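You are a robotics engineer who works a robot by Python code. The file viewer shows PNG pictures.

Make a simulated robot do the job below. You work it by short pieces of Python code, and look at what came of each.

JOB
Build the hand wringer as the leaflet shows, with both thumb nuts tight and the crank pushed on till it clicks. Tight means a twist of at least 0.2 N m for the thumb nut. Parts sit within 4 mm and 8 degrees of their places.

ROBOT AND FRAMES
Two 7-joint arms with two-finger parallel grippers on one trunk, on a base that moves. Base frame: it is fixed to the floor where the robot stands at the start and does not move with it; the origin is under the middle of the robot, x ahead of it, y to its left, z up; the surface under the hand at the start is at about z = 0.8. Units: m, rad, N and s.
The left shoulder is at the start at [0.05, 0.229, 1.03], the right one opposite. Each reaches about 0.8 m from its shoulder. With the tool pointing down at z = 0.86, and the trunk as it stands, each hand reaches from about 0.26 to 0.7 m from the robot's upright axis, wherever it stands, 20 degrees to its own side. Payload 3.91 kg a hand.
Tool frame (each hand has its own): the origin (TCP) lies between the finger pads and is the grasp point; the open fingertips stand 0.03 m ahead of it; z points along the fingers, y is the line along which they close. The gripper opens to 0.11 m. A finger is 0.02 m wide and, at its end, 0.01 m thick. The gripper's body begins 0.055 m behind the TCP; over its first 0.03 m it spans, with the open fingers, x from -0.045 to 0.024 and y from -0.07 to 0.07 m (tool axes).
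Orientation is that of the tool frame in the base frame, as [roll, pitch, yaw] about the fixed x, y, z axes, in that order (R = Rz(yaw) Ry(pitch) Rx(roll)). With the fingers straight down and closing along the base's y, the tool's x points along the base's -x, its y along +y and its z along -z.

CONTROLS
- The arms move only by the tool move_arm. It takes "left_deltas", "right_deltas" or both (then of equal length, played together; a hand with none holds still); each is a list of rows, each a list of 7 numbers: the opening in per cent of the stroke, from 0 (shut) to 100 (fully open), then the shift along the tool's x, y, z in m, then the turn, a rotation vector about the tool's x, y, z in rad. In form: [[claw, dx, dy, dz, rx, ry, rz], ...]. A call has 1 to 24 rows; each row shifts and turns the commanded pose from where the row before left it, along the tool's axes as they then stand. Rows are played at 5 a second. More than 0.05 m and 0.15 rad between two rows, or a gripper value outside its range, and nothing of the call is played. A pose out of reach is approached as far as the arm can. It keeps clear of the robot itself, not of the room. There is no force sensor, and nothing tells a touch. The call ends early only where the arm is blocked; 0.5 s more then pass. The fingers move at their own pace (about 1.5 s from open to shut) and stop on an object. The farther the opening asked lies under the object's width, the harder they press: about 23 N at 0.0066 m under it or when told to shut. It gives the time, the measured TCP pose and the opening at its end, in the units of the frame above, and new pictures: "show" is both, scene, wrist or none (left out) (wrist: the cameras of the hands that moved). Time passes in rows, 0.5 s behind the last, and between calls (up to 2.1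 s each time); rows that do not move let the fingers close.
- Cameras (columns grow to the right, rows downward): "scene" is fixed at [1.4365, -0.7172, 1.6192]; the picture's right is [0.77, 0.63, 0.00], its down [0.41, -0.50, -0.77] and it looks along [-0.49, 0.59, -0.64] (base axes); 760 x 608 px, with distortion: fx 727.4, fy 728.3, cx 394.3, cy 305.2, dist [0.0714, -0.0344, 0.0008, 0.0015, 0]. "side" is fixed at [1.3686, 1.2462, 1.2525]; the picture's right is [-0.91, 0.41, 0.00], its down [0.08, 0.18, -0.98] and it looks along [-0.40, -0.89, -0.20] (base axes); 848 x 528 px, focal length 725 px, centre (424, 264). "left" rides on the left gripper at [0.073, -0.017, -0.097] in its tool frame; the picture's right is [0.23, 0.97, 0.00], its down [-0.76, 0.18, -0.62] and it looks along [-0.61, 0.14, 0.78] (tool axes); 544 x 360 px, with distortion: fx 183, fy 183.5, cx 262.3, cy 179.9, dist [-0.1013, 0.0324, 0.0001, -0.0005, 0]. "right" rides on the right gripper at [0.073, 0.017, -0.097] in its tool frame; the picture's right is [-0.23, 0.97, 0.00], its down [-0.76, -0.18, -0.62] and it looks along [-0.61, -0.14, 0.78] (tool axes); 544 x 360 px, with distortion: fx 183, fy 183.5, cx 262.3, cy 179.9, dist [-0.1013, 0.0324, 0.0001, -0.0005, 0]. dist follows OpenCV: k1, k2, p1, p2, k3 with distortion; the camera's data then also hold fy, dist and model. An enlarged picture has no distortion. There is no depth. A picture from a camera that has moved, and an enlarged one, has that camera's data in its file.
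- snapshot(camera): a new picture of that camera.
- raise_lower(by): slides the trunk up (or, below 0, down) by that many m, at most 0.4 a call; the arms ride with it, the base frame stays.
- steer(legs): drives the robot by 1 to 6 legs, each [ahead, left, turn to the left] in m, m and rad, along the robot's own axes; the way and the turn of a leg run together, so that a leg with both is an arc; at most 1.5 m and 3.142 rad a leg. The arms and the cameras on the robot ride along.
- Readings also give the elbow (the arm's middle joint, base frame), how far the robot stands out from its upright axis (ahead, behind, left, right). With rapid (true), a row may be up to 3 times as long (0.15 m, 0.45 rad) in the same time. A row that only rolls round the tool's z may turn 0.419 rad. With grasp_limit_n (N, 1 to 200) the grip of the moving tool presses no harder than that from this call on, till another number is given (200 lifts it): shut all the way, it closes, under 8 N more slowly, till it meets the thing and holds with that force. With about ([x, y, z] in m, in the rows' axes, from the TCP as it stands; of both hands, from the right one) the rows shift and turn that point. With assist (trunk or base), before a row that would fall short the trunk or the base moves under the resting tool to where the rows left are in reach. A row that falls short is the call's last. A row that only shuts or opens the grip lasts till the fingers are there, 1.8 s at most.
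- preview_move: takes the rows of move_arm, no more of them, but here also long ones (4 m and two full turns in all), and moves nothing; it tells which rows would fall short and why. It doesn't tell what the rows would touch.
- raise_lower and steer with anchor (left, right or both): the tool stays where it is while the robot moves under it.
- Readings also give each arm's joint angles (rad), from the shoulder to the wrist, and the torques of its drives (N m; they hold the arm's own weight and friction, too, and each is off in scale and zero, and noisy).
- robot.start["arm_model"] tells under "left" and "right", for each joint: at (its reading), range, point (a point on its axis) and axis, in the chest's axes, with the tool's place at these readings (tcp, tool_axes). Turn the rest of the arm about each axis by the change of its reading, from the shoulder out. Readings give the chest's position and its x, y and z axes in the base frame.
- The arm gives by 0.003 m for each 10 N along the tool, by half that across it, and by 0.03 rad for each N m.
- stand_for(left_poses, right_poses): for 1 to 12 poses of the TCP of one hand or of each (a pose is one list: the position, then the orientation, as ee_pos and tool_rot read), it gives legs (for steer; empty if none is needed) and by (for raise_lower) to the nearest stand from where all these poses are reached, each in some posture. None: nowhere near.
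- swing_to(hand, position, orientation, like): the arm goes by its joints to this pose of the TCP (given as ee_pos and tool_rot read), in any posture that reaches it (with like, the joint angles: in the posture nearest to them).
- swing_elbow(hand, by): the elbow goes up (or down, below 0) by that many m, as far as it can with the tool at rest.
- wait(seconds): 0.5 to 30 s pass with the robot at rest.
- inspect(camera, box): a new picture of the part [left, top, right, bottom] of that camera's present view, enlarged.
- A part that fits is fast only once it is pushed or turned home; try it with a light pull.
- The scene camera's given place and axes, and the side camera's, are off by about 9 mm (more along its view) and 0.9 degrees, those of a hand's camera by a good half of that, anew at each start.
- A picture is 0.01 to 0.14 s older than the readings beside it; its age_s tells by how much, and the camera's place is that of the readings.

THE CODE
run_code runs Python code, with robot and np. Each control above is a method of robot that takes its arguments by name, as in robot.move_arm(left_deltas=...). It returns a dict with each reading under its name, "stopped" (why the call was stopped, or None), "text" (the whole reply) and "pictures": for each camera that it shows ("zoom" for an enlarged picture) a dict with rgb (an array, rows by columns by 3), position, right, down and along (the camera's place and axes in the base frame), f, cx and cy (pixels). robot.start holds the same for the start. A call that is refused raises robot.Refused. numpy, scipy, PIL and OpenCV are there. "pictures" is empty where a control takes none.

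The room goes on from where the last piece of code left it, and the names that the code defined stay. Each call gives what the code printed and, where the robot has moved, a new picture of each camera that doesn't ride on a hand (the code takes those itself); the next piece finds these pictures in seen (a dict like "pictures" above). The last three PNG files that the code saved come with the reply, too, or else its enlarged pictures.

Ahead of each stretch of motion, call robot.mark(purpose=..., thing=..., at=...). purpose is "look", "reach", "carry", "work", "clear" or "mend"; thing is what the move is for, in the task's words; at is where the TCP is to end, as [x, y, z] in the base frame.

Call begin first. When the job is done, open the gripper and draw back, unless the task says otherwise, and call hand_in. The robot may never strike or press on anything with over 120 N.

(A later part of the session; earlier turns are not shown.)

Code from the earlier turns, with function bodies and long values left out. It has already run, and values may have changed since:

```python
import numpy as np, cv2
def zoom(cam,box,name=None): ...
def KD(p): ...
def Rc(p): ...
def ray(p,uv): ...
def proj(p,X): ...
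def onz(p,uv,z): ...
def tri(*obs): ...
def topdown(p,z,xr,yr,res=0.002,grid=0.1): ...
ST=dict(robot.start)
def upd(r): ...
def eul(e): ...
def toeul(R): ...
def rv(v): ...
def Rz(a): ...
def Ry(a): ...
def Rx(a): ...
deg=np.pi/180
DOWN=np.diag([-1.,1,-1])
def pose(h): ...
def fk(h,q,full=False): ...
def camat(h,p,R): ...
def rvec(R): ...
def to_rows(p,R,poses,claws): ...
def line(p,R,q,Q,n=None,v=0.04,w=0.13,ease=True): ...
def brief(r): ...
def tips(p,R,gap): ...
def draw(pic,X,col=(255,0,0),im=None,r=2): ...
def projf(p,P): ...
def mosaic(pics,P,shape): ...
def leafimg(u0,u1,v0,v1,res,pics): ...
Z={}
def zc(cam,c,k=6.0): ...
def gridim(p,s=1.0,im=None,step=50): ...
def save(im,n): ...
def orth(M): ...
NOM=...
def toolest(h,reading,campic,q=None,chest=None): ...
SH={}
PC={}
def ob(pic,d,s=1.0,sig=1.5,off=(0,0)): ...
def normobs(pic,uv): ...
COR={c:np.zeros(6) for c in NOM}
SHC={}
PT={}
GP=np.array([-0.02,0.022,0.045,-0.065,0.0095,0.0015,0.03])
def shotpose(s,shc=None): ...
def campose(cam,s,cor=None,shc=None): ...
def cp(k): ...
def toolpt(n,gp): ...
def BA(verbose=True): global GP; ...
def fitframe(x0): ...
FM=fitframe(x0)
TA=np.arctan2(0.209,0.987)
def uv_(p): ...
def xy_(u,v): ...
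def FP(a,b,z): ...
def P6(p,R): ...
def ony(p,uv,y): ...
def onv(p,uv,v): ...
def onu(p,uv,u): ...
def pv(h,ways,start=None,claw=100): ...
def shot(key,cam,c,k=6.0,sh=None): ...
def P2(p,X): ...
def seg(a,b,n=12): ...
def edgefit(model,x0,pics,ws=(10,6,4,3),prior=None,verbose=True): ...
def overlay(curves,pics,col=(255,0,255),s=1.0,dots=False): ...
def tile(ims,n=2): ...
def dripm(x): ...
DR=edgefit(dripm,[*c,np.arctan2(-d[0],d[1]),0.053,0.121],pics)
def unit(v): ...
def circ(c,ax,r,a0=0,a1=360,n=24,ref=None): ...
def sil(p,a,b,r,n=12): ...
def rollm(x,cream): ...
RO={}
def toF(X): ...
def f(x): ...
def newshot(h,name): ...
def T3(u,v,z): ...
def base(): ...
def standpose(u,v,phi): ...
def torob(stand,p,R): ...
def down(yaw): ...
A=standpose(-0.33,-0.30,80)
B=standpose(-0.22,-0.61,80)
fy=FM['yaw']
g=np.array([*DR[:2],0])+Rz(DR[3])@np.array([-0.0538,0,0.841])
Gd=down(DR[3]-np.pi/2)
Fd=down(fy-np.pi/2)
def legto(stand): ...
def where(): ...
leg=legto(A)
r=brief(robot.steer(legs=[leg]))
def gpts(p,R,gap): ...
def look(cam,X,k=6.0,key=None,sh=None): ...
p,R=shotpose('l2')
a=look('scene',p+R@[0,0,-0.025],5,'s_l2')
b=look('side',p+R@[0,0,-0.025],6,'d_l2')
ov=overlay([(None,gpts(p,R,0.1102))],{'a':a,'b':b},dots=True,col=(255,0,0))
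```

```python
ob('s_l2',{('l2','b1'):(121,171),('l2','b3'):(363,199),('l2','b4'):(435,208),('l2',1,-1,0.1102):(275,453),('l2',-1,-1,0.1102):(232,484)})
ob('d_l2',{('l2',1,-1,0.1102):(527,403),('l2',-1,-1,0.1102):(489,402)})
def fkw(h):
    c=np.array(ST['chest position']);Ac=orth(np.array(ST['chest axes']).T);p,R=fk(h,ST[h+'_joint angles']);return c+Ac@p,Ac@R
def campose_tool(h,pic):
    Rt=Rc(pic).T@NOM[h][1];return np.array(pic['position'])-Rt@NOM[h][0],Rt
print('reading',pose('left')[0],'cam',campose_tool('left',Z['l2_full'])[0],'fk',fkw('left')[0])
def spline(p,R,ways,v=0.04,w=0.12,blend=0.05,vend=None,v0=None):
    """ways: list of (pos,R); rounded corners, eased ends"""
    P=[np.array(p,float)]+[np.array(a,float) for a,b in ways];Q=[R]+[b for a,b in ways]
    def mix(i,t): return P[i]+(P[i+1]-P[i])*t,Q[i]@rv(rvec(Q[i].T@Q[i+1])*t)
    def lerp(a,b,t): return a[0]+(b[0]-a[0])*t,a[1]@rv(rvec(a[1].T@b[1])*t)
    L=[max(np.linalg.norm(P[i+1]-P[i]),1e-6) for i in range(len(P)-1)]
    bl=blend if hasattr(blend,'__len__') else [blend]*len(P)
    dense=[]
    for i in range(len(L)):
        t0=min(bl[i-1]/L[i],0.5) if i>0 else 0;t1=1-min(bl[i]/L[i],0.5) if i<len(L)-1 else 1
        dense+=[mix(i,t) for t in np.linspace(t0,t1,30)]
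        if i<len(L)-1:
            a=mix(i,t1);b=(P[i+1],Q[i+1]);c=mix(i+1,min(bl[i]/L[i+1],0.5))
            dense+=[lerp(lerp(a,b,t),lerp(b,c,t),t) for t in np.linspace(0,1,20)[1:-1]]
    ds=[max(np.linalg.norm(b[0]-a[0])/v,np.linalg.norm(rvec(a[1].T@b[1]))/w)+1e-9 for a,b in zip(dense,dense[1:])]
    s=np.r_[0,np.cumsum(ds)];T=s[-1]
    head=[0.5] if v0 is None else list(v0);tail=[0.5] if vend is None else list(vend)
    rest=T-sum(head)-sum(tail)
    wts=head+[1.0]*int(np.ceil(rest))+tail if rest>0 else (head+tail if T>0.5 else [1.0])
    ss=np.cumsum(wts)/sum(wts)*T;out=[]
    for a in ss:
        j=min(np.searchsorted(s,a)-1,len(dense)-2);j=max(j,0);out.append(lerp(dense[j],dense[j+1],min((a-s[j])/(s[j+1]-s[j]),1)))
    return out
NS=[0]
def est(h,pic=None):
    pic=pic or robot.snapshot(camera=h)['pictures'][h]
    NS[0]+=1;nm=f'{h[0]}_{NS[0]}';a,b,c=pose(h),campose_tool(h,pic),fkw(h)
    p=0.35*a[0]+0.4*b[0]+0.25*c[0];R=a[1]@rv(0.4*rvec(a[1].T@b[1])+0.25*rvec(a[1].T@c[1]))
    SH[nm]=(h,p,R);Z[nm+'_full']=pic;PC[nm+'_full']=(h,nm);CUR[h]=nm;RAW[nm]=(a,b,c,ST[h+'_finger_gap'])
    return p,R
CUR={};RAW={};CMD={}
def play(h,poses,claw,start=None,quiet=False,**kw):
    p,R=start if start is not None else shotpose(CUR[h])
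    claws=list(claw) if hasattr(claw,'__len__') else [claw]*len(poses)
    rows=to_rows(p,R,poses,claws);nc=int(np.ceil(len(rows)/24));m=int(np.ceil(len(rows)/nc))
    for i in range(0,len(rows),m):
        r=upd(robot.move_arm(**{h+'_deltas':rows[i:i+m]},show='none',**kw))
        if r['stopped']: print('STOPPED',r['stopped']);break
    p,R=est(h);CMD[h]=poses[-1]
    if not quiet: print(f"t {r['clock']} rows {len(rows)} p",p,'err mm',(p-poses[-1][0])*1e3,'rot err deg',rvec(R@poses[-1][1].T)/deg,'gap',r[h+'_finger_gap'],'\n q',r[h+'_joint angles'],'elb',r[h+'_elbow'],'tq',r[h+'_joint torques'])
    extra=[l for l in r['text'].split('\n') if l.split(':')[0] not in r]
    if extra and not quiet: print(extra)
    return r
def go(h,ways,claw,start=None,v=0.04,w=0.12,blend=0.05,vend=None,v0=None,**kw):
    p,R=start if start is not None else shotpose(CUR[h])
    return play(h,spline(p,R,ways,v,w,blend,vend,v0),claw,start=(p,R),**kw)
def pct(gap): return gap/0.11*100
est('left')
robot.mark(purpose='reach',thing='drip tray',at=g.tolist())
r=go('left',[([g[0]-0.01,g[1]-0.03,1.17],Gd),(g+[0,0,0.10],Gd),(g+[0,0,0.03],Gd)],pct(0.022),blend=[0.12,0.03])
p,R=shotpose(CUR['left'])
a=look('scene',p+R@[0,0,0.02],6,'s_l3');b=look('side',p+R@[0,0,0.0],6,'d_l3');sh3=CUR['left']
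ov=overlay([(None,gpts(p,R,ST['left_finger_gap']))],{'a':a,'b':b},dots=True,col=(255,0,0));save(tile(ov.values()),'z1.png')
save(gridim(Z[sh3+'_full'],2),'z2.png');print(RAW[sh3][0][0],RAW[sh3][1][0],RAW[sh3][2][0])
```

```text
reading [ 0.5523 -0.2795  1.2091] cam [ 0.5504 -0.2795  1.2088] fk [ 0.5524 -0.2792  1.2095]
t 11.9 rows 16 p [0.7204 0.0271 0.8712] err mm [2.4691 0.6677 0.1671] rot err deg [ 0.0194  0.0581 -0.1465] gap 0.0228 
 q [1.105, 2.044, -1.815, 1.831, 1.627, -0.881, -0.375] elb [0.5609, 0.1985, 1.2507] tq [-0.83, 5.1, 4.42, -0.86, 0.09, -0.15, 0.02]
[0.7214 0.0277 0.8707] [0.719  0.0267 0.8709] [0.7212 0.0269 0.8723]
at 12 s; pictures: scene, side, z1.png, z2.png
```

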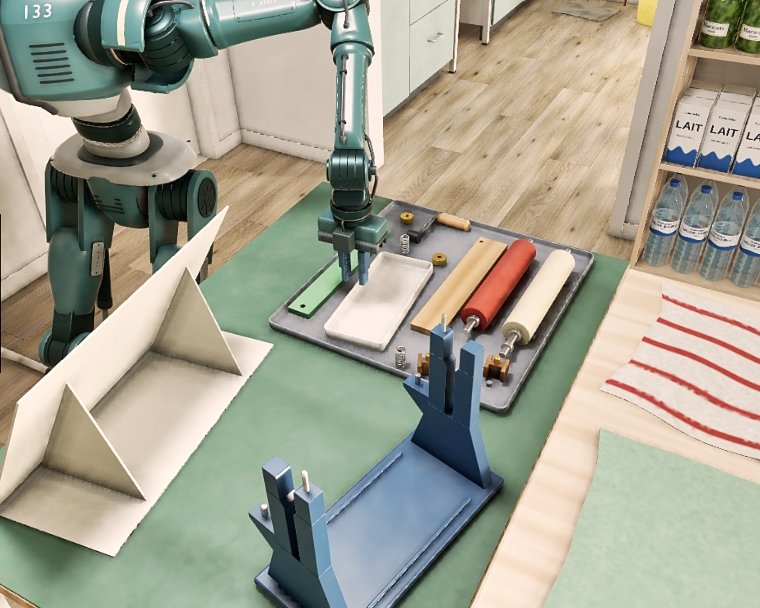

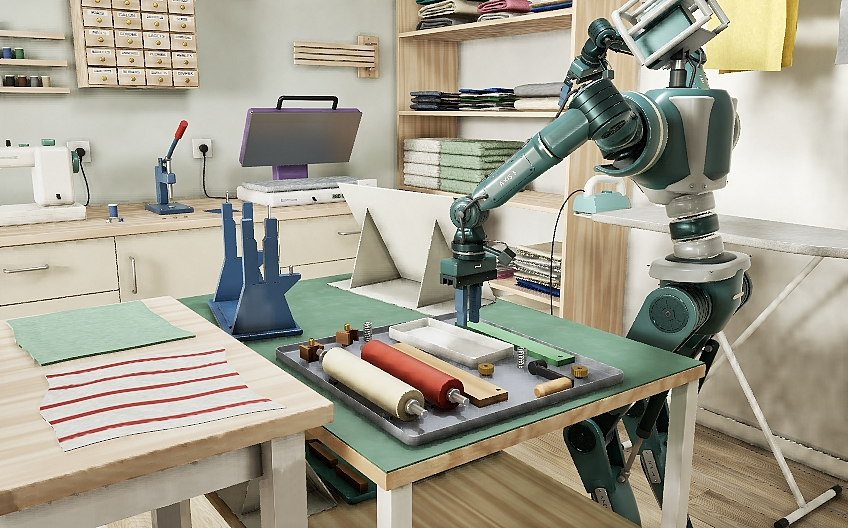

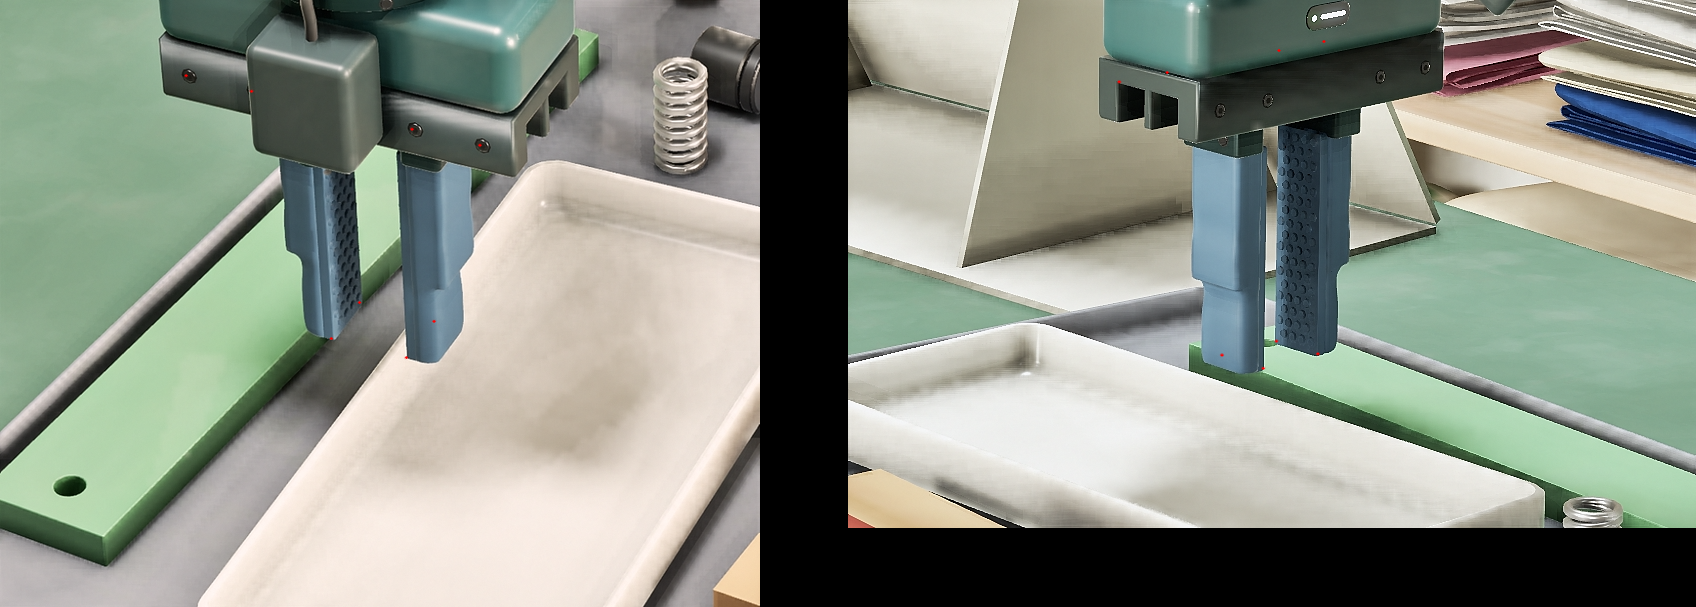

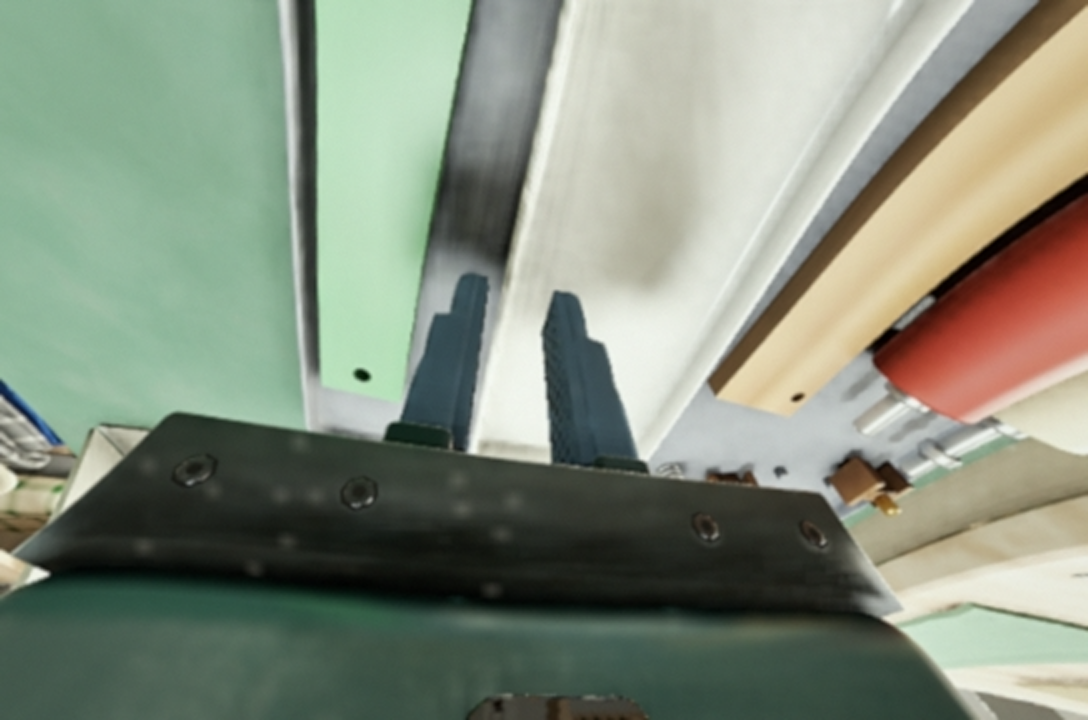

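```python
def toolpt(n,gp):
    if isinstance(n[1],str):
        i=int(n[1][1]);return np.array([gp[0]*(1 if n[1][0]=='b' else -1),[-gp[2],-gp[1],gp[1],gp[2]][i-1],gp[3]])
    return np.array([n[1]*gp[4],n[2]*(n[3]/2+gp[5]),gp[6]])
ob('s_l3',{(sh3,'b1'):(189,76),(sh3,'b3'):(415,130),(sh3,'b4'):(482,146)})
ob('d_l3',{(sh3,'c4'):(372,110),(sh3,'c3'):(420,101),(sh3,'c2'):(533,77),(sh3,'c1'):(578,67)})
ob('d_l2',{('l2','c4'):(394,159),('l2','c3'):(429,159),('l2','c2'):(510,160),('l2','c1'):(543,160)})
a=look('left',PT['ghR'],5,'l3a',sh3);b=look('left',[0.99,0.03,0.83],5,'l3b',sh3)
ov=overlay([(None,np.array([PT[k] for k in['ghR','gR_near','gR_far','barR_near','pegA']]+[[0.9041,0.0439,0.8167]]))],{'a':a,'b':b},dots=True,col=(255,0,0),s=1.5);save(tile(ov.values()),'z1.png')
print(P2(a,[PT[k] for k in['ghR','gR_near','gR_far']])*1.5,P2(b,[PT['pegA'],[0.9041,0.0439,0.8167]])*1.5+[816,0])
```

```text
[[425.966  268.8362]
 [272.7295 303.834 ]
 [564.9348 364.4485]] [[1331.3529  439.034 ]
 [ 973.3069   14.1365]]
at 12 s; pictures: z1.png
```

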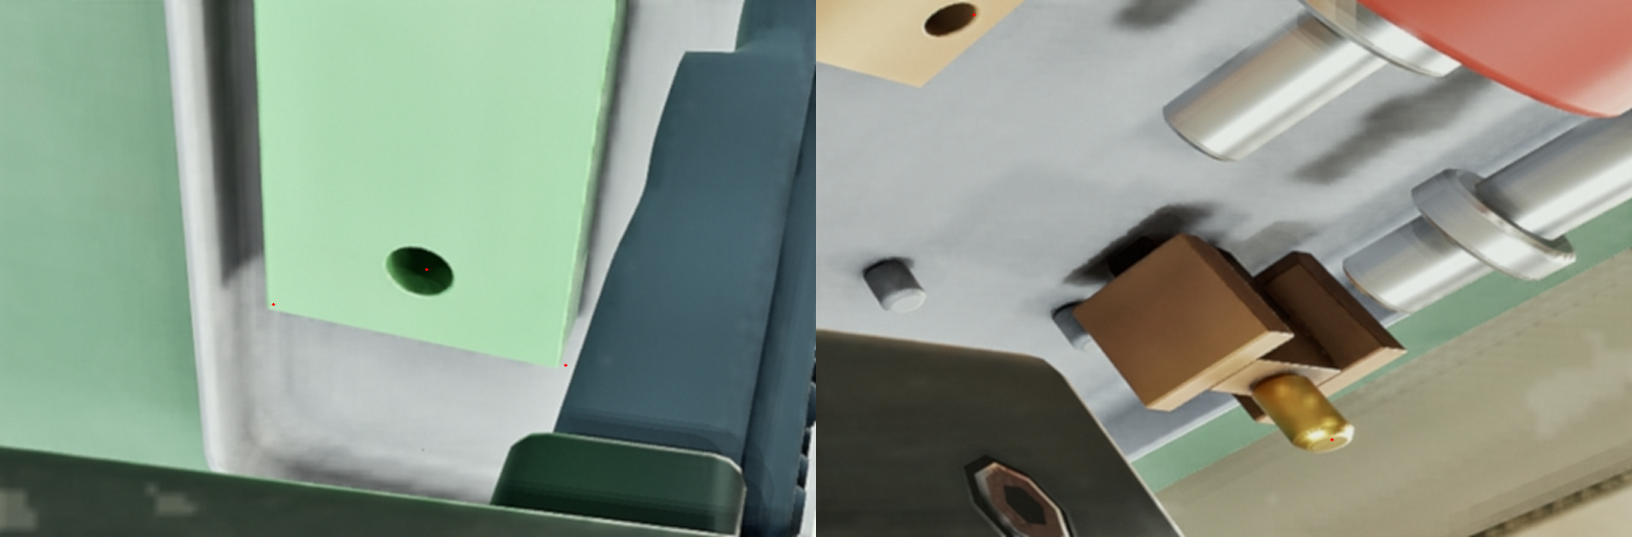

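```python
ob('l3a',{'ghR':(420,271),'gR_near':(267,309),'gR_far':(559,367)},s=1.5)
ob('l3b',{'pegA':(1333,440),'bhR':(950,19)},s=1.5,off=(816,0),sig=2)
BA(False)
for c in COR: print(c,COR[c])
print(GP,SHC[sh3],SHC['l2'],PT['bhR'],PT['bhL'],np.linalg.norm(PT['bhR']-PT['bhL']),np.linalg.norm(PT['ghR']-PT['ghL']))
FM=fitframe(list(FM.values()));print({k:round(float(v),4) for k,v in FM.items()})
DR=edgefit(dripm,DR,{k:cp(k) for k in['s6','d6','r1a']},ws=(4,3))
pics={k:cp(k) for k in['s7','s8','d7','d4','r1a']}
for nm in RO: RO[nm]=edgefit(lambda x:rollm(x,0),RO[nm],pics,ws=(4,3))
print(shotpose(sh3)[0])
```

```text
rms 0.37451496022308783 worst [('rfb', ('r1', -1, 1, 0.1101), [-0.8, -1.9]), ('R0', 'nut1', [1.0, 1.4]), ('l0a', 'gL_near', [-0.3, 1.0]), ('d_r0', ('r0', -1, -1, 0.1101), [-1.0, -0.2]), ('d3', 'gL_near', [0.3, 0.9])]
right [ 0.0018 -0.0021  0.0046  0.0027 -0.0071  0.0029]
left [ 0.0025 -0.0008  0.008   0.0067 -0.003  -0.0129]
scene [ 0.0008  0.0006 -0.0136 -0.0125  0.0106 -0.0065]
side [ 0.0024 -0.0014  0.0099  0.0064  0.0019  0.0029]
[-0.0235  0.0252  0.046  -0.0645  0.0097  0.0009  0.0296] [ 0.0001  0.0005 -0.0002 -0.0002 -0.0005 -0.0002] [ 0.0001 -0.0003  0.0006  0.      0.0006 -0.0002] [0.8987 0.0421 0.8188] [0.8086 0.2996 0.8173] 0.2727491850597894 0.27024345923280124
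rms 0.926207415186454 [('s2', '(-po,-L-t,z1)', [-0.5, -3.0]), ('d2', '(-ad,L+t,za)', [-0.2, 2.5]), ('d1', '(po,-L+t,z1)', [-1.4, 2.2]), ('d1', '(wi,-L+t,z1)', [-0.7, 2.1]), ('s2', '(sd,-L,zs)', [-0.3, 1.9])]
{'x0': 1.0758, 'y0': -0.3098, 'yaw': -0.0236, 'L': 0.1352, 't': 0.0096, 'sd': 0.0209, 'zs': 1.0688, 'zt': 1.0416, 'po': 0.0338, 'wi': 0.0123, 'wn': 0.0068, 'z1': 1.0057, 'z2': 0.9983, 'z3': 0.9137, 'zb': 0.8147, 'bw': 0.0646, 'pd': 0.0603, 'zp': 0.9438, 'za': 0.9252, 'ad': 0.0779}
fit [0.7691 0.0418 0.8255 0.2893 0.0553 0.1231] 
 mad 0.28 n 173 sd [0.0865 0.1131 0.0633 0.9877 0.0689 0.1161]
fit [0.9185 0.1973 0.8282 0.1878 0.025  0.1162 0.0061 0.1511 0.1516 0.0115 0.1228] 
 mad 0.27 n 216 sd [0.0833 0.1125 0.1098 0.4838 0.0403 0.2238 0.055  0.3276 0.254  0.0638 0.1879]
fit [0.9923 0.2112 0.8282 0.1878 0.025  0.117  0.0061 0.1515 0.1754 0.0115 0.1229] 
 mad 0.26 n 223 sd [0.066  0.0932 0.106  0.436  0.0365 0.1734 0.0594 0.2712 0.2237 0.0677 0.1883]
[0.7205 0.0276 0.8709]
at 12 s; pictures: none, as the robot has not moved
```

```python
fy=FM['yaw']
g=np.array([*DR[:2],0])+Rz(DR[3])@np.array([-0.0538,0,0.841]);Gd=down(DR[3]-np.pi/2)
p,R=shotpose(CUR['left'])
ps=line(p,R,g,Gd,n=3)
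r=play('left',ps+[ps[-1]],[pct(0.022)]*3+[0])
a=look('scene',g-[0,0,0.02],6);b=look('side',g-[0,0,0.01],6);save(tile([a['rgb'],b['rgb']]),'z1.png')
```

```text
t 13.5 rows 4 p [0.7169 0.0259 0.8405] err mm [-0.5987 -0.5622 -0.4953] rot err deg [0.0273 0.0948 0.3231] gap 0.0027 
 q [1.091, 1.976, -1.895, 1.796, 1.606, -0.784, -0.333] elb [0.5774, 0.183, 1.2455] tq [-0.39, 6.12, 3.97, -0.47, 0.09, -0.06, 0.1]
at 14 s; pictures: scene, side, z1.png
```

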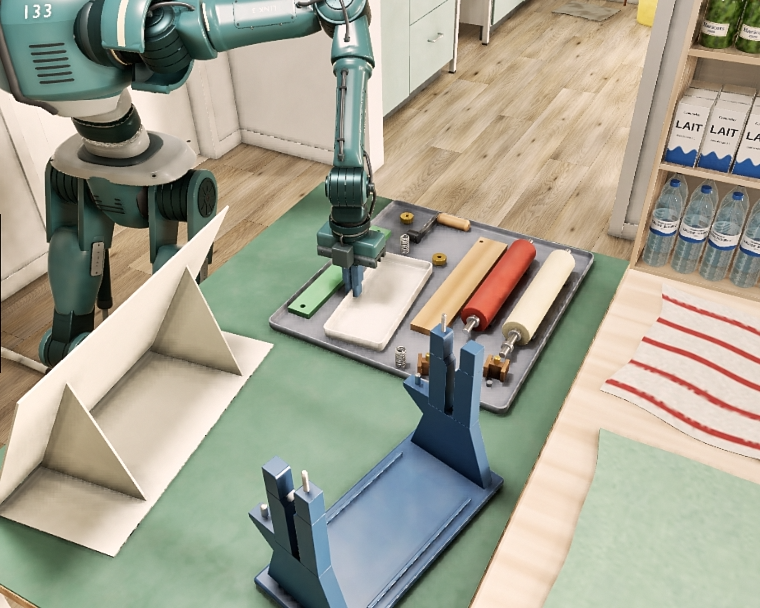

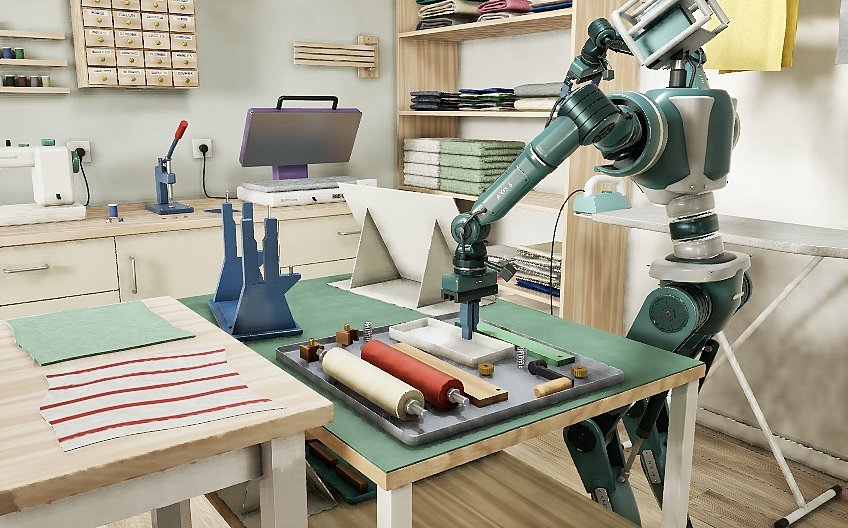

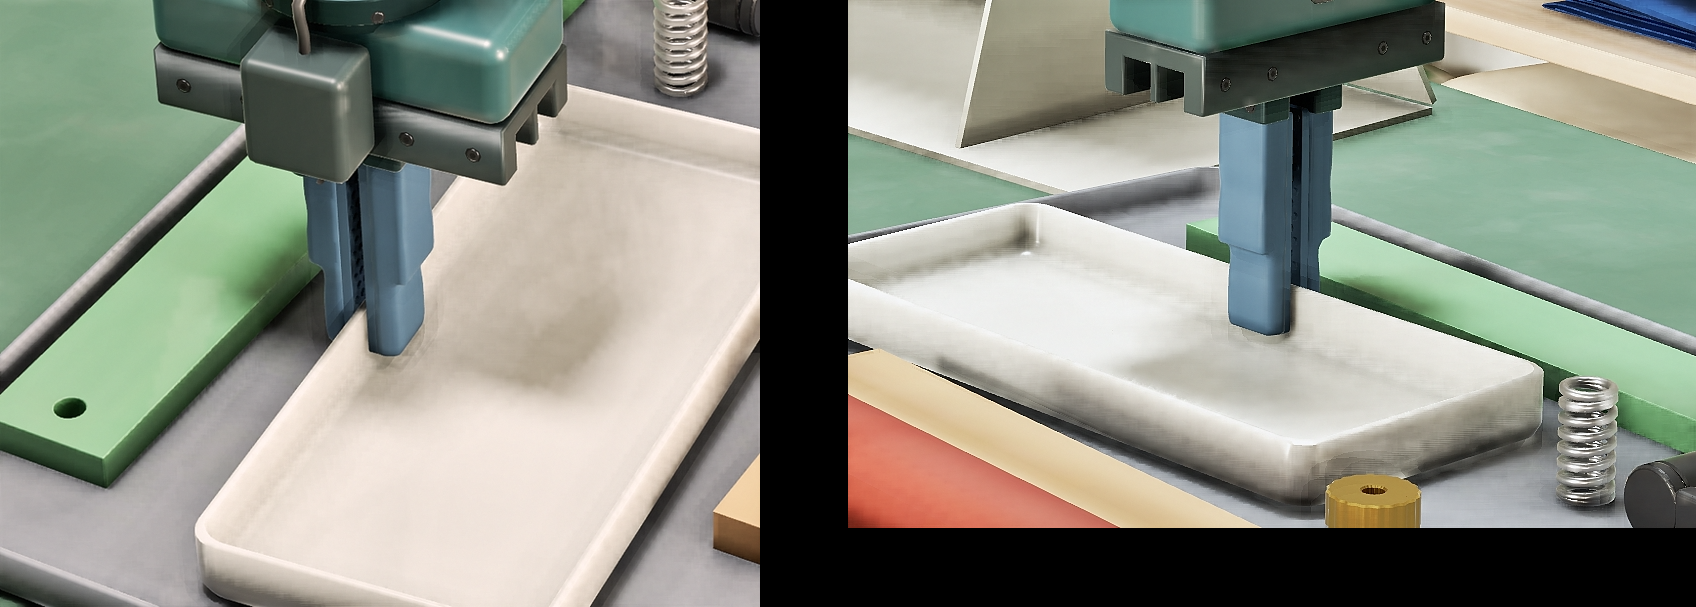

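```python
Fd=down(fy-np.pi/2)
cp_,cR=torob(B,FP(-0.054,0,1.14),Fd)
robot.mark(purpose='carry',thing='drip tray',at=FP(-0.054,0,0.853).tolist())
p,R=shotpose(CUR['left']);pg,Rg=p,R
r=go('left',[(p+[0,0,0.09],R),(cp_,cR)],0,blend=0.06,v=0.035,v0=[0.2,0.5])
p,R=shotpose(CUR['left'])
def dripX(p,R):
    c=Rg.T@(DR[:3]-pg);M=Rg.T@Rz(DR[3]);return p+R@c,R@M
def drip_edges(c,M):
    w,l=0.0553,0.1231;T=lambda P:np.array(P)@M.T+c
    return [T(seg([-w,-l+.015,0],[-w,-0.02,0])),T(seg([-w,0.02,0],[-w,l-.015,0])),T(seg([w,-l+.015,0],[w,l-.015,0],24)),T(seg([-w+.012,l,0],[w-.012,l,0])),T(seg([-w+.012,-l,0],[w-.012,-l,0]))]
c,M=dripX(p,R)
a=look('scene',c,3.3);b=look('side',c,5)
save(tile(overlay([(None,e) for e in drip_edges(c,M)],{'a':a,'b':b},dots=True).values()),'z1.png')
```

```text
t 16.3 rows 12 p [ 0.8506 -0.0152  1.142 ] err mm [-2.163  -0.7566  1.956 ] rot err deg [-0.2144  0.1174 -0.1749] gap 0.0027 
 q [0.995, 1.803, -0.73, 1.216, 1.599, -1.873, -0.939] elb [0.6086, 0.1416, 1.2441] tq [3.17, 8.78, 5.54, 0.03, -0.06, 0.12, 0.11]
at 16 s; pictures: scene, side, z1.png
```

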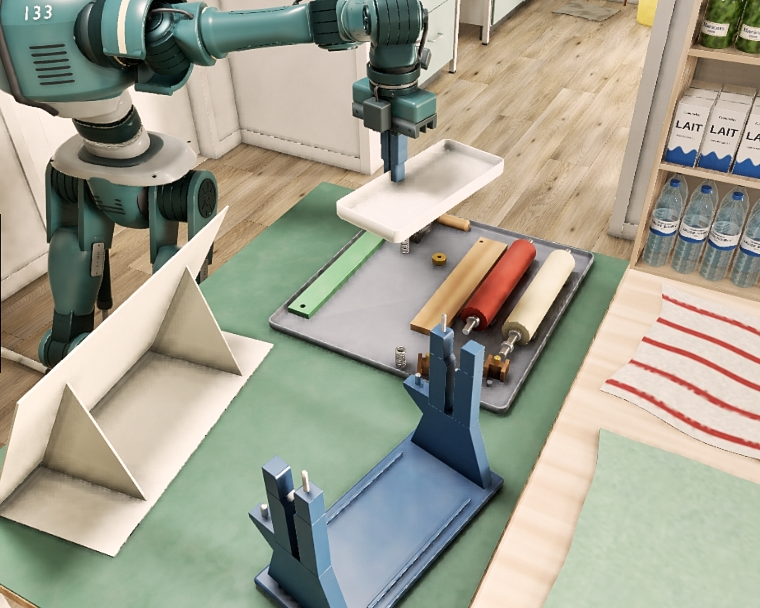

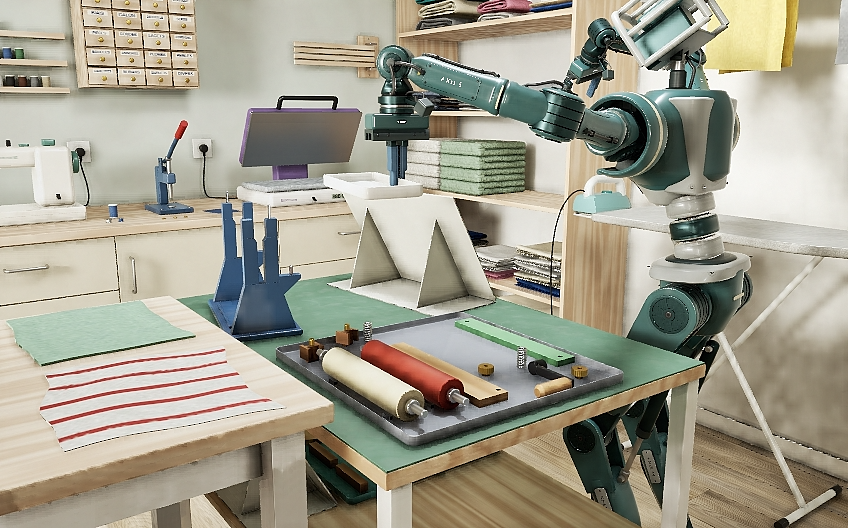

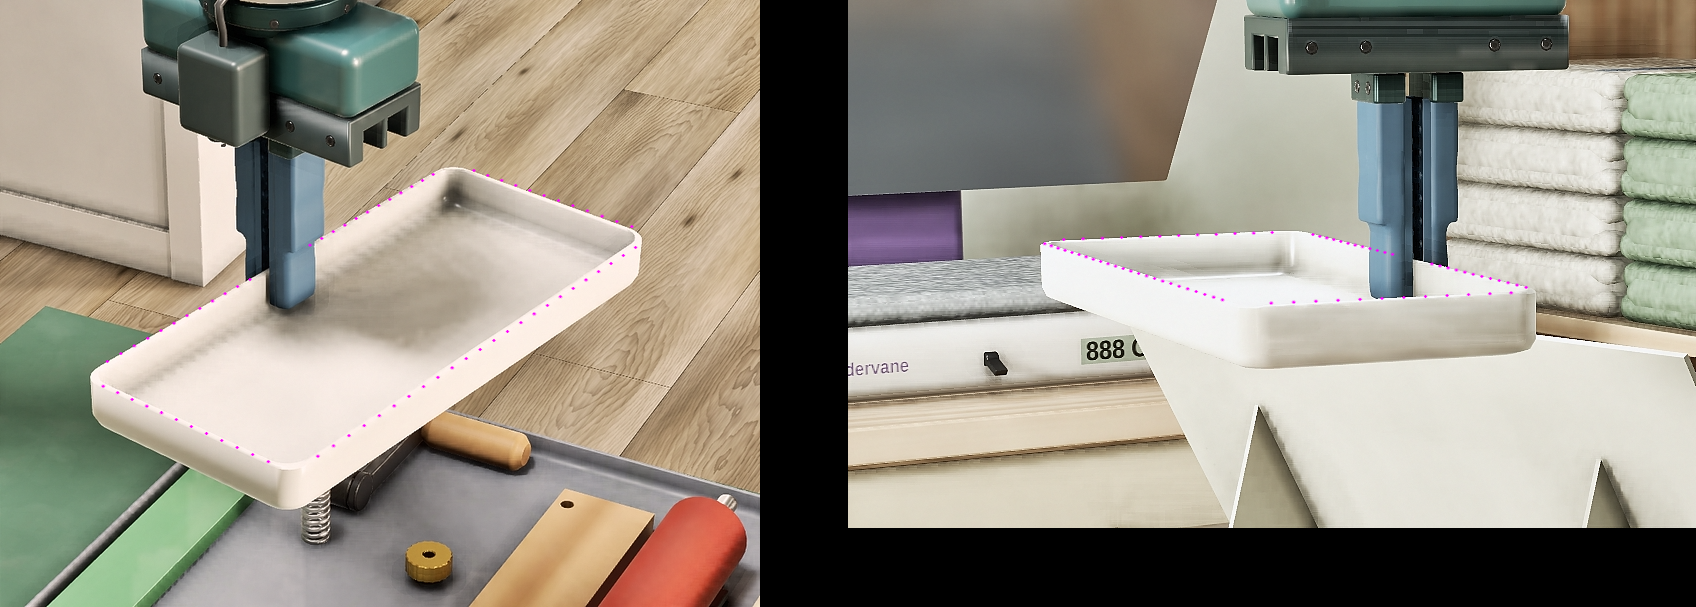

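```python
leg=legto(B);print(leg)
r=brief(robot.steer(legs=[leg]));where();print([l for l in r['text'].split('\n') if l.split(':')[0] not in r])
p,R=est('left');print(toF(p))
```

```text
[0.3235989610872217, 0.048259887358280164, -0.018418871074489473]
stopped: stopped in leg 1: the robot was blocked (the scanner: something stands in the base's way); the commanded pose is now the measured one t 22.2
left [ 0.9178 -0.1312  1.14  ] [-3.142, 0.002, 1.556] gap 0.0027 q [0.995, 1.803, -0.731, 1.218, 1.6, -1.869, -0.935] elb [0.6772, 0.0276, 1.2396]
right [ 0.139  -0.6436  1.2993] [-2.845, 0.58, 1.934] gap 0.1101 q [2.498, 0.757, -1.785, 1.941, -1.449, 1.796, -1.977] elb [-0.1375, -0.5158, 1.3851]
base [0.1819, -0.1679, -1.174] chest [0.1821, -0.1704, 1.1974] out [0.455, 0.295, 0.756, 0.491]
stand u,v [-0.2834 -0.4218] phi 79.36 z 1.1974
[]
[-0.1625  0.1744  1.1408]
at 22 s; pictures: scene, side
```

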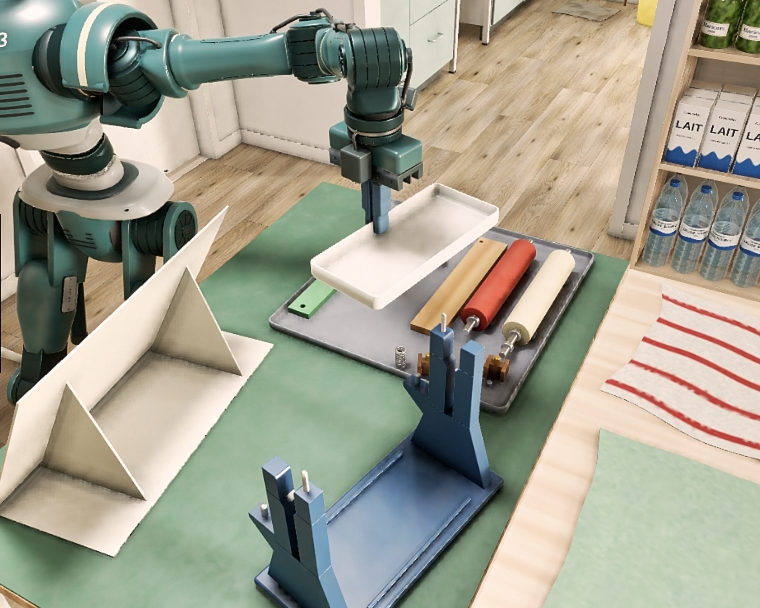

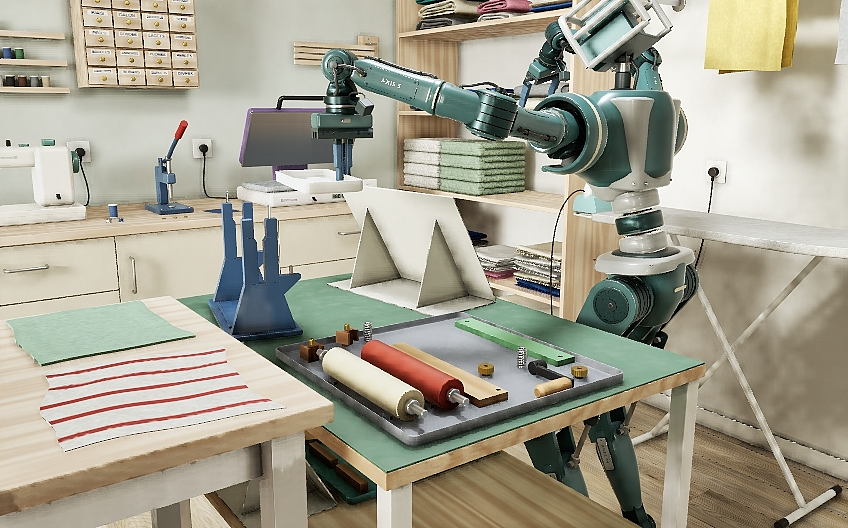

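```python
def shoulder(stand,z=None):
    c,th=stand;s=c+Rz(th)@np.array([0.05,0.229,0]);s[2]=z or base()[0][2];return s
def reach(stand,p,R,z=None): return round(float(np.linalg.norm(np.array(p)-R[:,2]*0.19-shoulder(stand,z))),3)
B=standpose(-0.290,-0.68,78.5)
for z in(1.14,1.0,0.853): print(reach(B,FP(-0.054,0,z),Fd))
print(pv('left',[torob(B,FP(-0.054,0,z),Fd) for z in(1.12,1.0,0.9,0.853,1.0,1.12)],claw=0))
leg=legto(B);print(leg)
```

```text
0.582
0.567
0.588
every row is in reach
[0.25210529372830975, -0.05600634862902971, 0.015061307591571982]
at 22 s; pictures: scene, side
```

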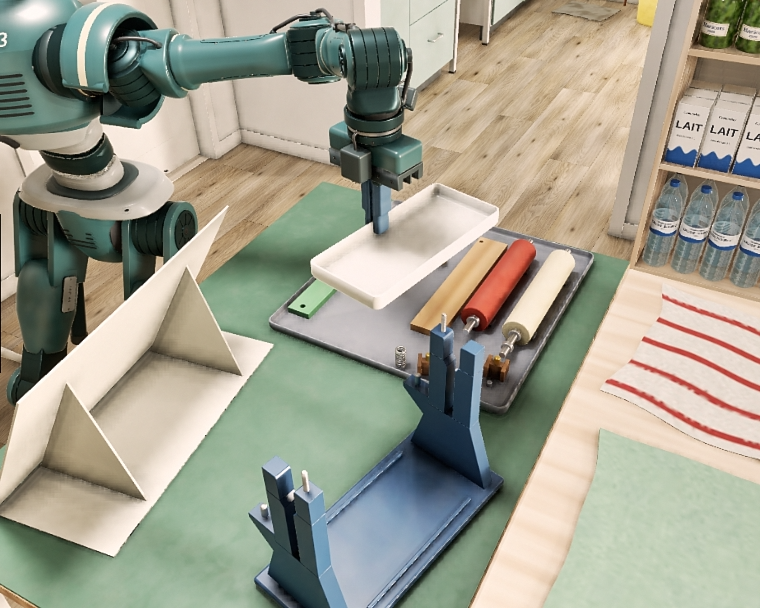

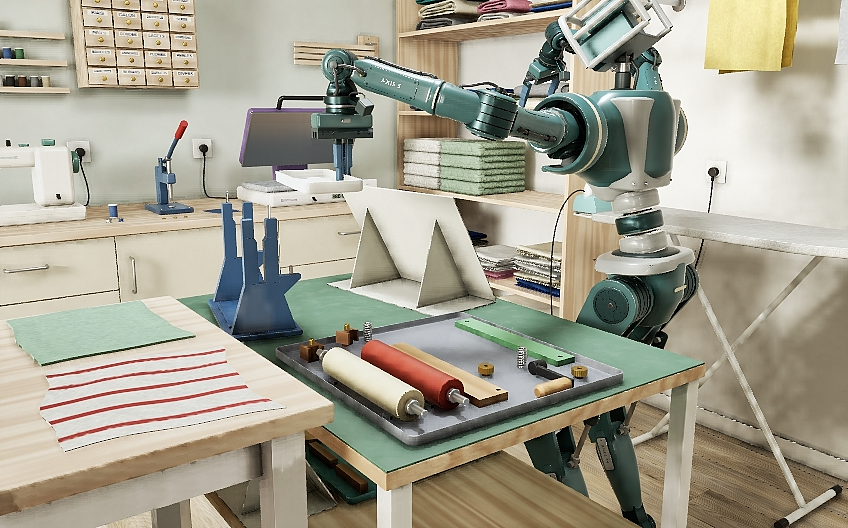

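```python
def drive(stand,**kw):
    t0=ST['clock'];r=upd(robot.steer(legs=[legto(s) for s in [stand]],**kw));print('steer:',r['stopped'],'dt',round(r['clock']-t0,1));where();est('left');return r
r=drive(B)
if not r['stopped']:
    print(reach(base(),FP(-0.054,0,0.853),Fd))
    r=go('left',[(FP(-0.0538,0,1.135),Fd),(FP(-0.0538,0,1.115),Fd)],0,blend=0.02)
p,R=shotpose(CUR['left']);c,M=dripX(p,R)
a=look('scene',c,2.6);b=look('side',c,5)
save(tile(overlay([(None,e) for e in drip_edges(c,M)],{'a':a,'b':b},dots=True).values()),'z1.png');print(toF(c))
```

```text
steer: None dt 2.2
stand u,v [-0.2879 -0.6814] phi 77.92 z 1.1981
0.586
t 25.7 rows 4 p [ 1.021  -0.3059  1.1146] err mm [-1.005   2.604  -0.4093] rot err deg [ 0.0569  0.1003 -0.0153] gap 0.0027 
 q [0.913, 1.696, -0.618, 0.822, 1.421, -1.843, -1.302] elb [0.7386, -0.2408, 1.2309] tq [3.48, 10.99, 4.14, 1.1, 0.04, 0.13, 0.12]
[-0.0003  0.0026  1.0995]
at 26 s; pictures: scene, side, z1.png
```

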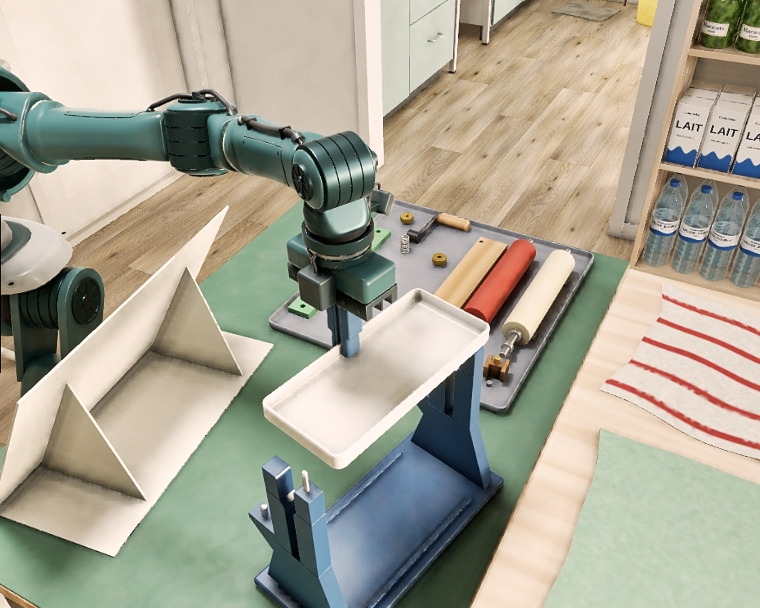

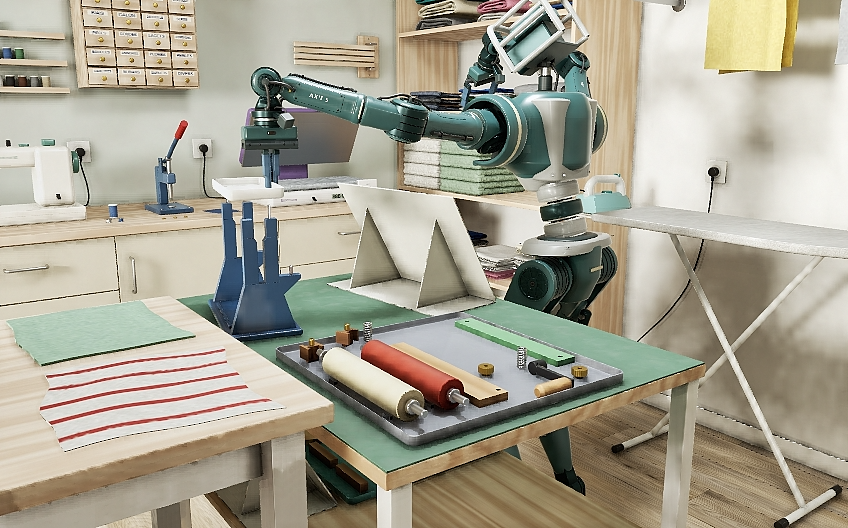

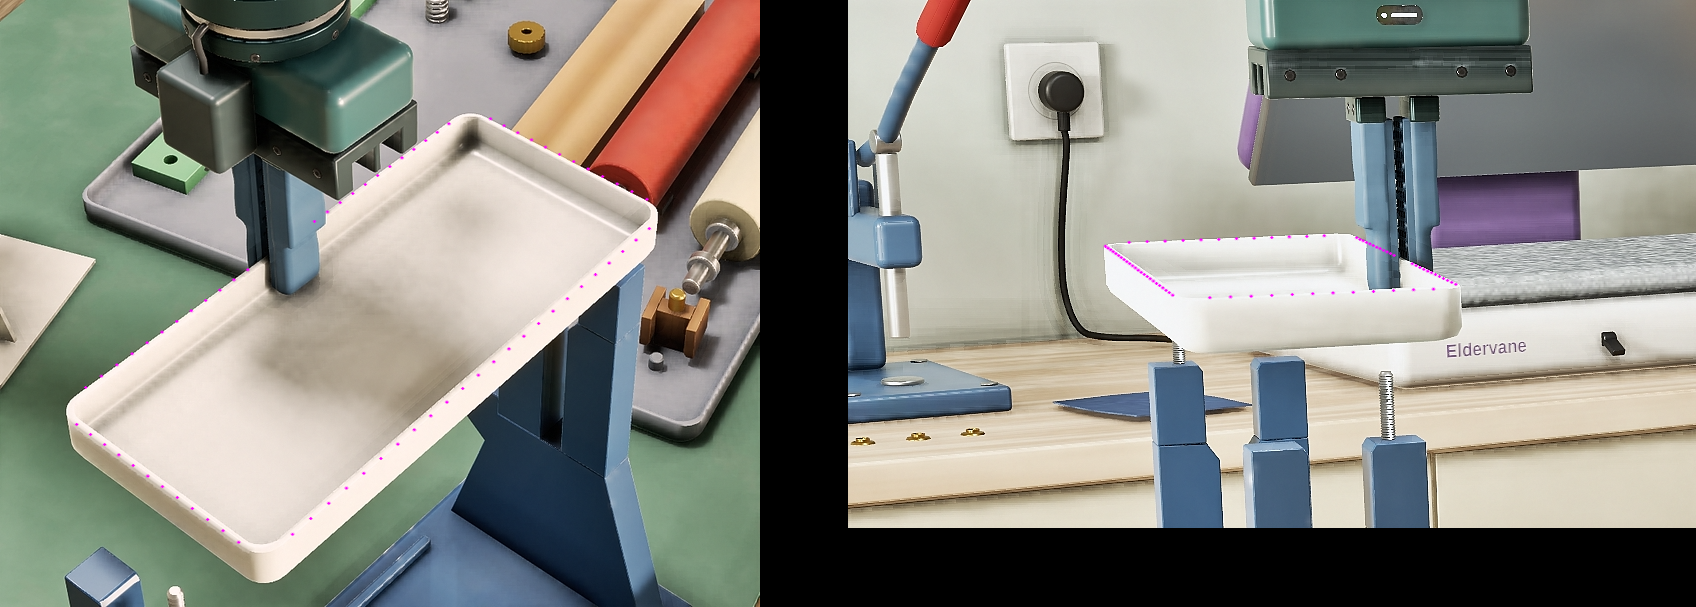

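```python
def fitpose(fn,c0,M0,pics,ws=(8,5,3),sp=0.004,sr=0.02,show='z1.png',s=1.0,verbose=True):
    sp=np.ones(3)*sp;sr=np.ones(3)*sr
    def m(x): return fn(c0+x[:3],M0@rv(x[3:]),pics)
    x=edgefit(m,np.zeros(6),pics,ws=ws,prior=lambda x:np.r_[x[:3]/sp,x[3:]/sr],verbose=verbose)
    if show: save(tile(overlay(m(x),pics,dots=True,s=s).values()),show)
    return c0+x[:3],M0@rv(x[3:])
def inF(c,M): 
    print('in frame mm',(toF(c)*1e3).round(1),'rot deg',(rvec(Rz(-FM['yaw'])@M)/deg).round(2))
def dripfn(c,M,pics): return [(k,e) for k in pics for e in drip_edges(c,M)]
c1,M1=fitpose(dripfn,c,M,{'a':a,'b':b},show=None);inF(c1,M1)
```

```text
fit [-0.0018 -0.0004 -0.     -0.0002 -0.008  -0.0004] 
 mad 0.55 n 137 sd [0.2433 0.1685 0.1791 1.0934 1.9294 1.9742]
in frame mm [  -2.1    2.2 1099.5] rot deg [-0.01 -0.44 -0.36]
at 26 s; pictures: none, as the robot has not moved
```

```python
def tool_for(c,M,ct,Mt,h='left'):
    p,R=shotpose(CUR[h]);D=Mt@M.T;return ct+D@(p-c),D@R
RF=Rz(FM['yaw'])
c1[0]+=0.0008;M1=M1@rv([0,0.004,0])
tp,tR=tool_for(c1,M1,FP(0,0,1.04),RF)
p,R=shotpose(CUR['left']);HO=(R.T@(c1-p),R.T@M1)
def held(h='left'):
    p,R=shotpose(CUR[h]);return p+R@HO[0],R@HO[1]
ps=[(tp+[0,0,z],tR) for z in(0.05,0.035,0.02,0.008,0)]
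r=play('left',ps,0)
c,M=held();inF(c,M)
a=look('scene',c,2.8);b=look('side',c,5)
c1,M1=fitpose(dripfn,c,M,{'a':a,'b':b},ws=(6,4,3));inF(c1,M1)
```

```text
t 27.1 rows 5 p [ 1.0215 -0.3135  1.0563] err mm [-0.7962 -5.0942  1.0529] rot err deg [-0.6281 -0.1577  0.1721] gap 0.0026 
 q [0.918, 1.742, -0.948, 0.89, 1.676, -1.618, -1.251] elb [0.7342, -0.2345, 1.2297] tq [2.44, 10.19, 3.76, -0.22, -0.12, -0.14, 0.12]
in frame mm [  -0.6   -5.1 1041.2] rot deg [-0.62 -0.17  0.17]
fit [ 0.0008 -0.0019  0.0007 -0.0258  0.012   0.0162] 
 mad 0.81 n 87 sd [0.2491 0.1904 0.1561 1.3019 3.4739 2.9985]
in frame mm [   0.2   -7.  1041.9] rot deg [-2.11  0.52  1.09]
at 27 s; pictures: scene, side, z1.png
```

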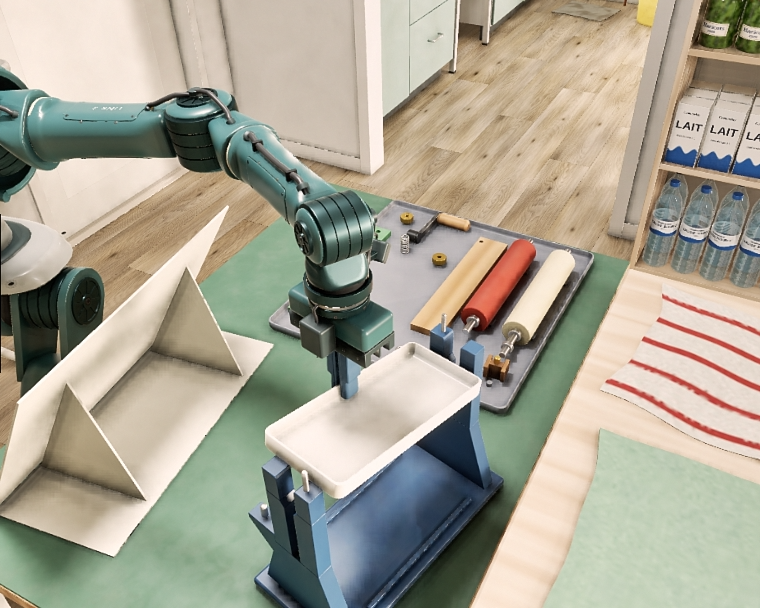

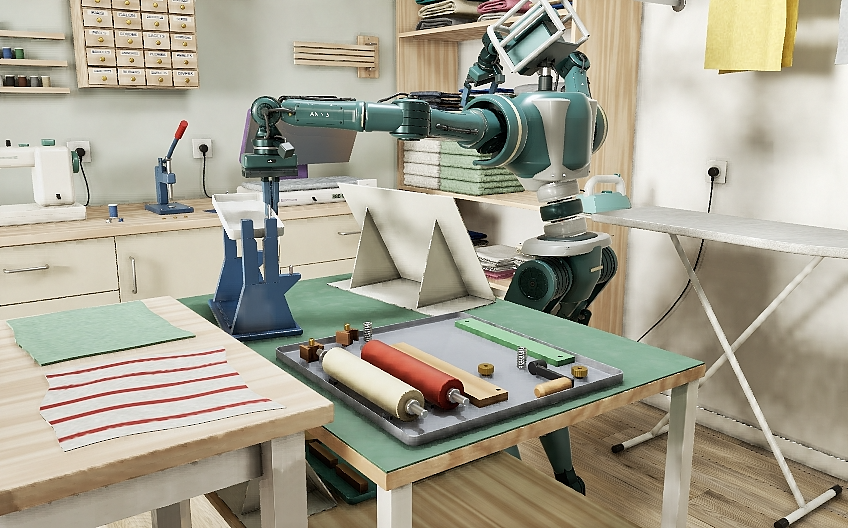

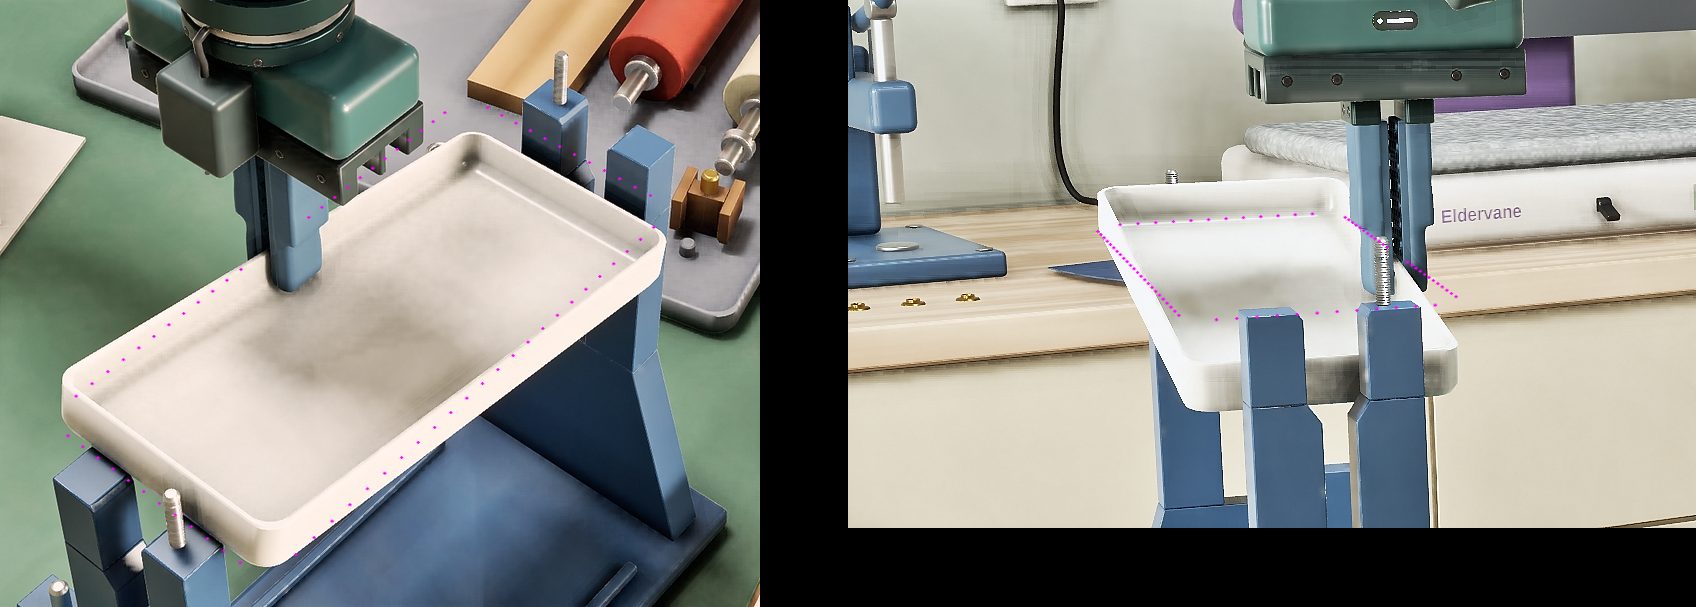

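```python
p,R=shotpose(CUR['left']);piv=p+R@[0,0,0.022]
Dm=rv([-9.5*deg,0,0]);c0=piv+Dm@(c-piv);M0=Dm@M
c1,M1=fitpose(dripfn,c0,M0,{'a':a,'b':b},ws=(12,8,5,3),sp=0.01,sr=0.1);inF(c1,M1)
for sx in(-1,1):
  for sy in(-1,1): print(sx,sy,(toF(c1+M1@[sx*0.034,sy*0.1231,0])*1e3).round(1),(toF(c1+M1@[sx*0.034,sy*0.1231,-0.022])*1e3).round(1))
print(RAW[CUR['left']][0][0],RAW[CUR['left']][1][0],RAW[CUR['left']][2][0])
```

```text
fit [-0.0003  0.0006  0.0003 -0.0025 -0.0315  0.0028] 
 mad 0.6 n 140 sd [0.1554 0.248  0.2115 1.459  1.9179 1.6745]
in frame mm [  -1.    -3.4 1041.6] rot deg [-10.26  -2.17   0.51]
-1 -1 [ -34.3 -124.9 1062.3] [ -33.5 -128.8 1040.7]
-1 1 [ -35.6  117.4 1018.4] [-34.8 113.4 996.8]
1 -1 [  33.6 -124.1 1064.8] [  34.5 -128.  1043.2]
1 1 [  32.3  118.2 1020.9] [ 33.2 114.3 999.3]
[ 1.0215 -0.3126  1.0566] [ 1.0212 -0.3142  1.0563] [ 1.0221 -0.3138  1.0559]
at 27 s; pictures: z1.png
```

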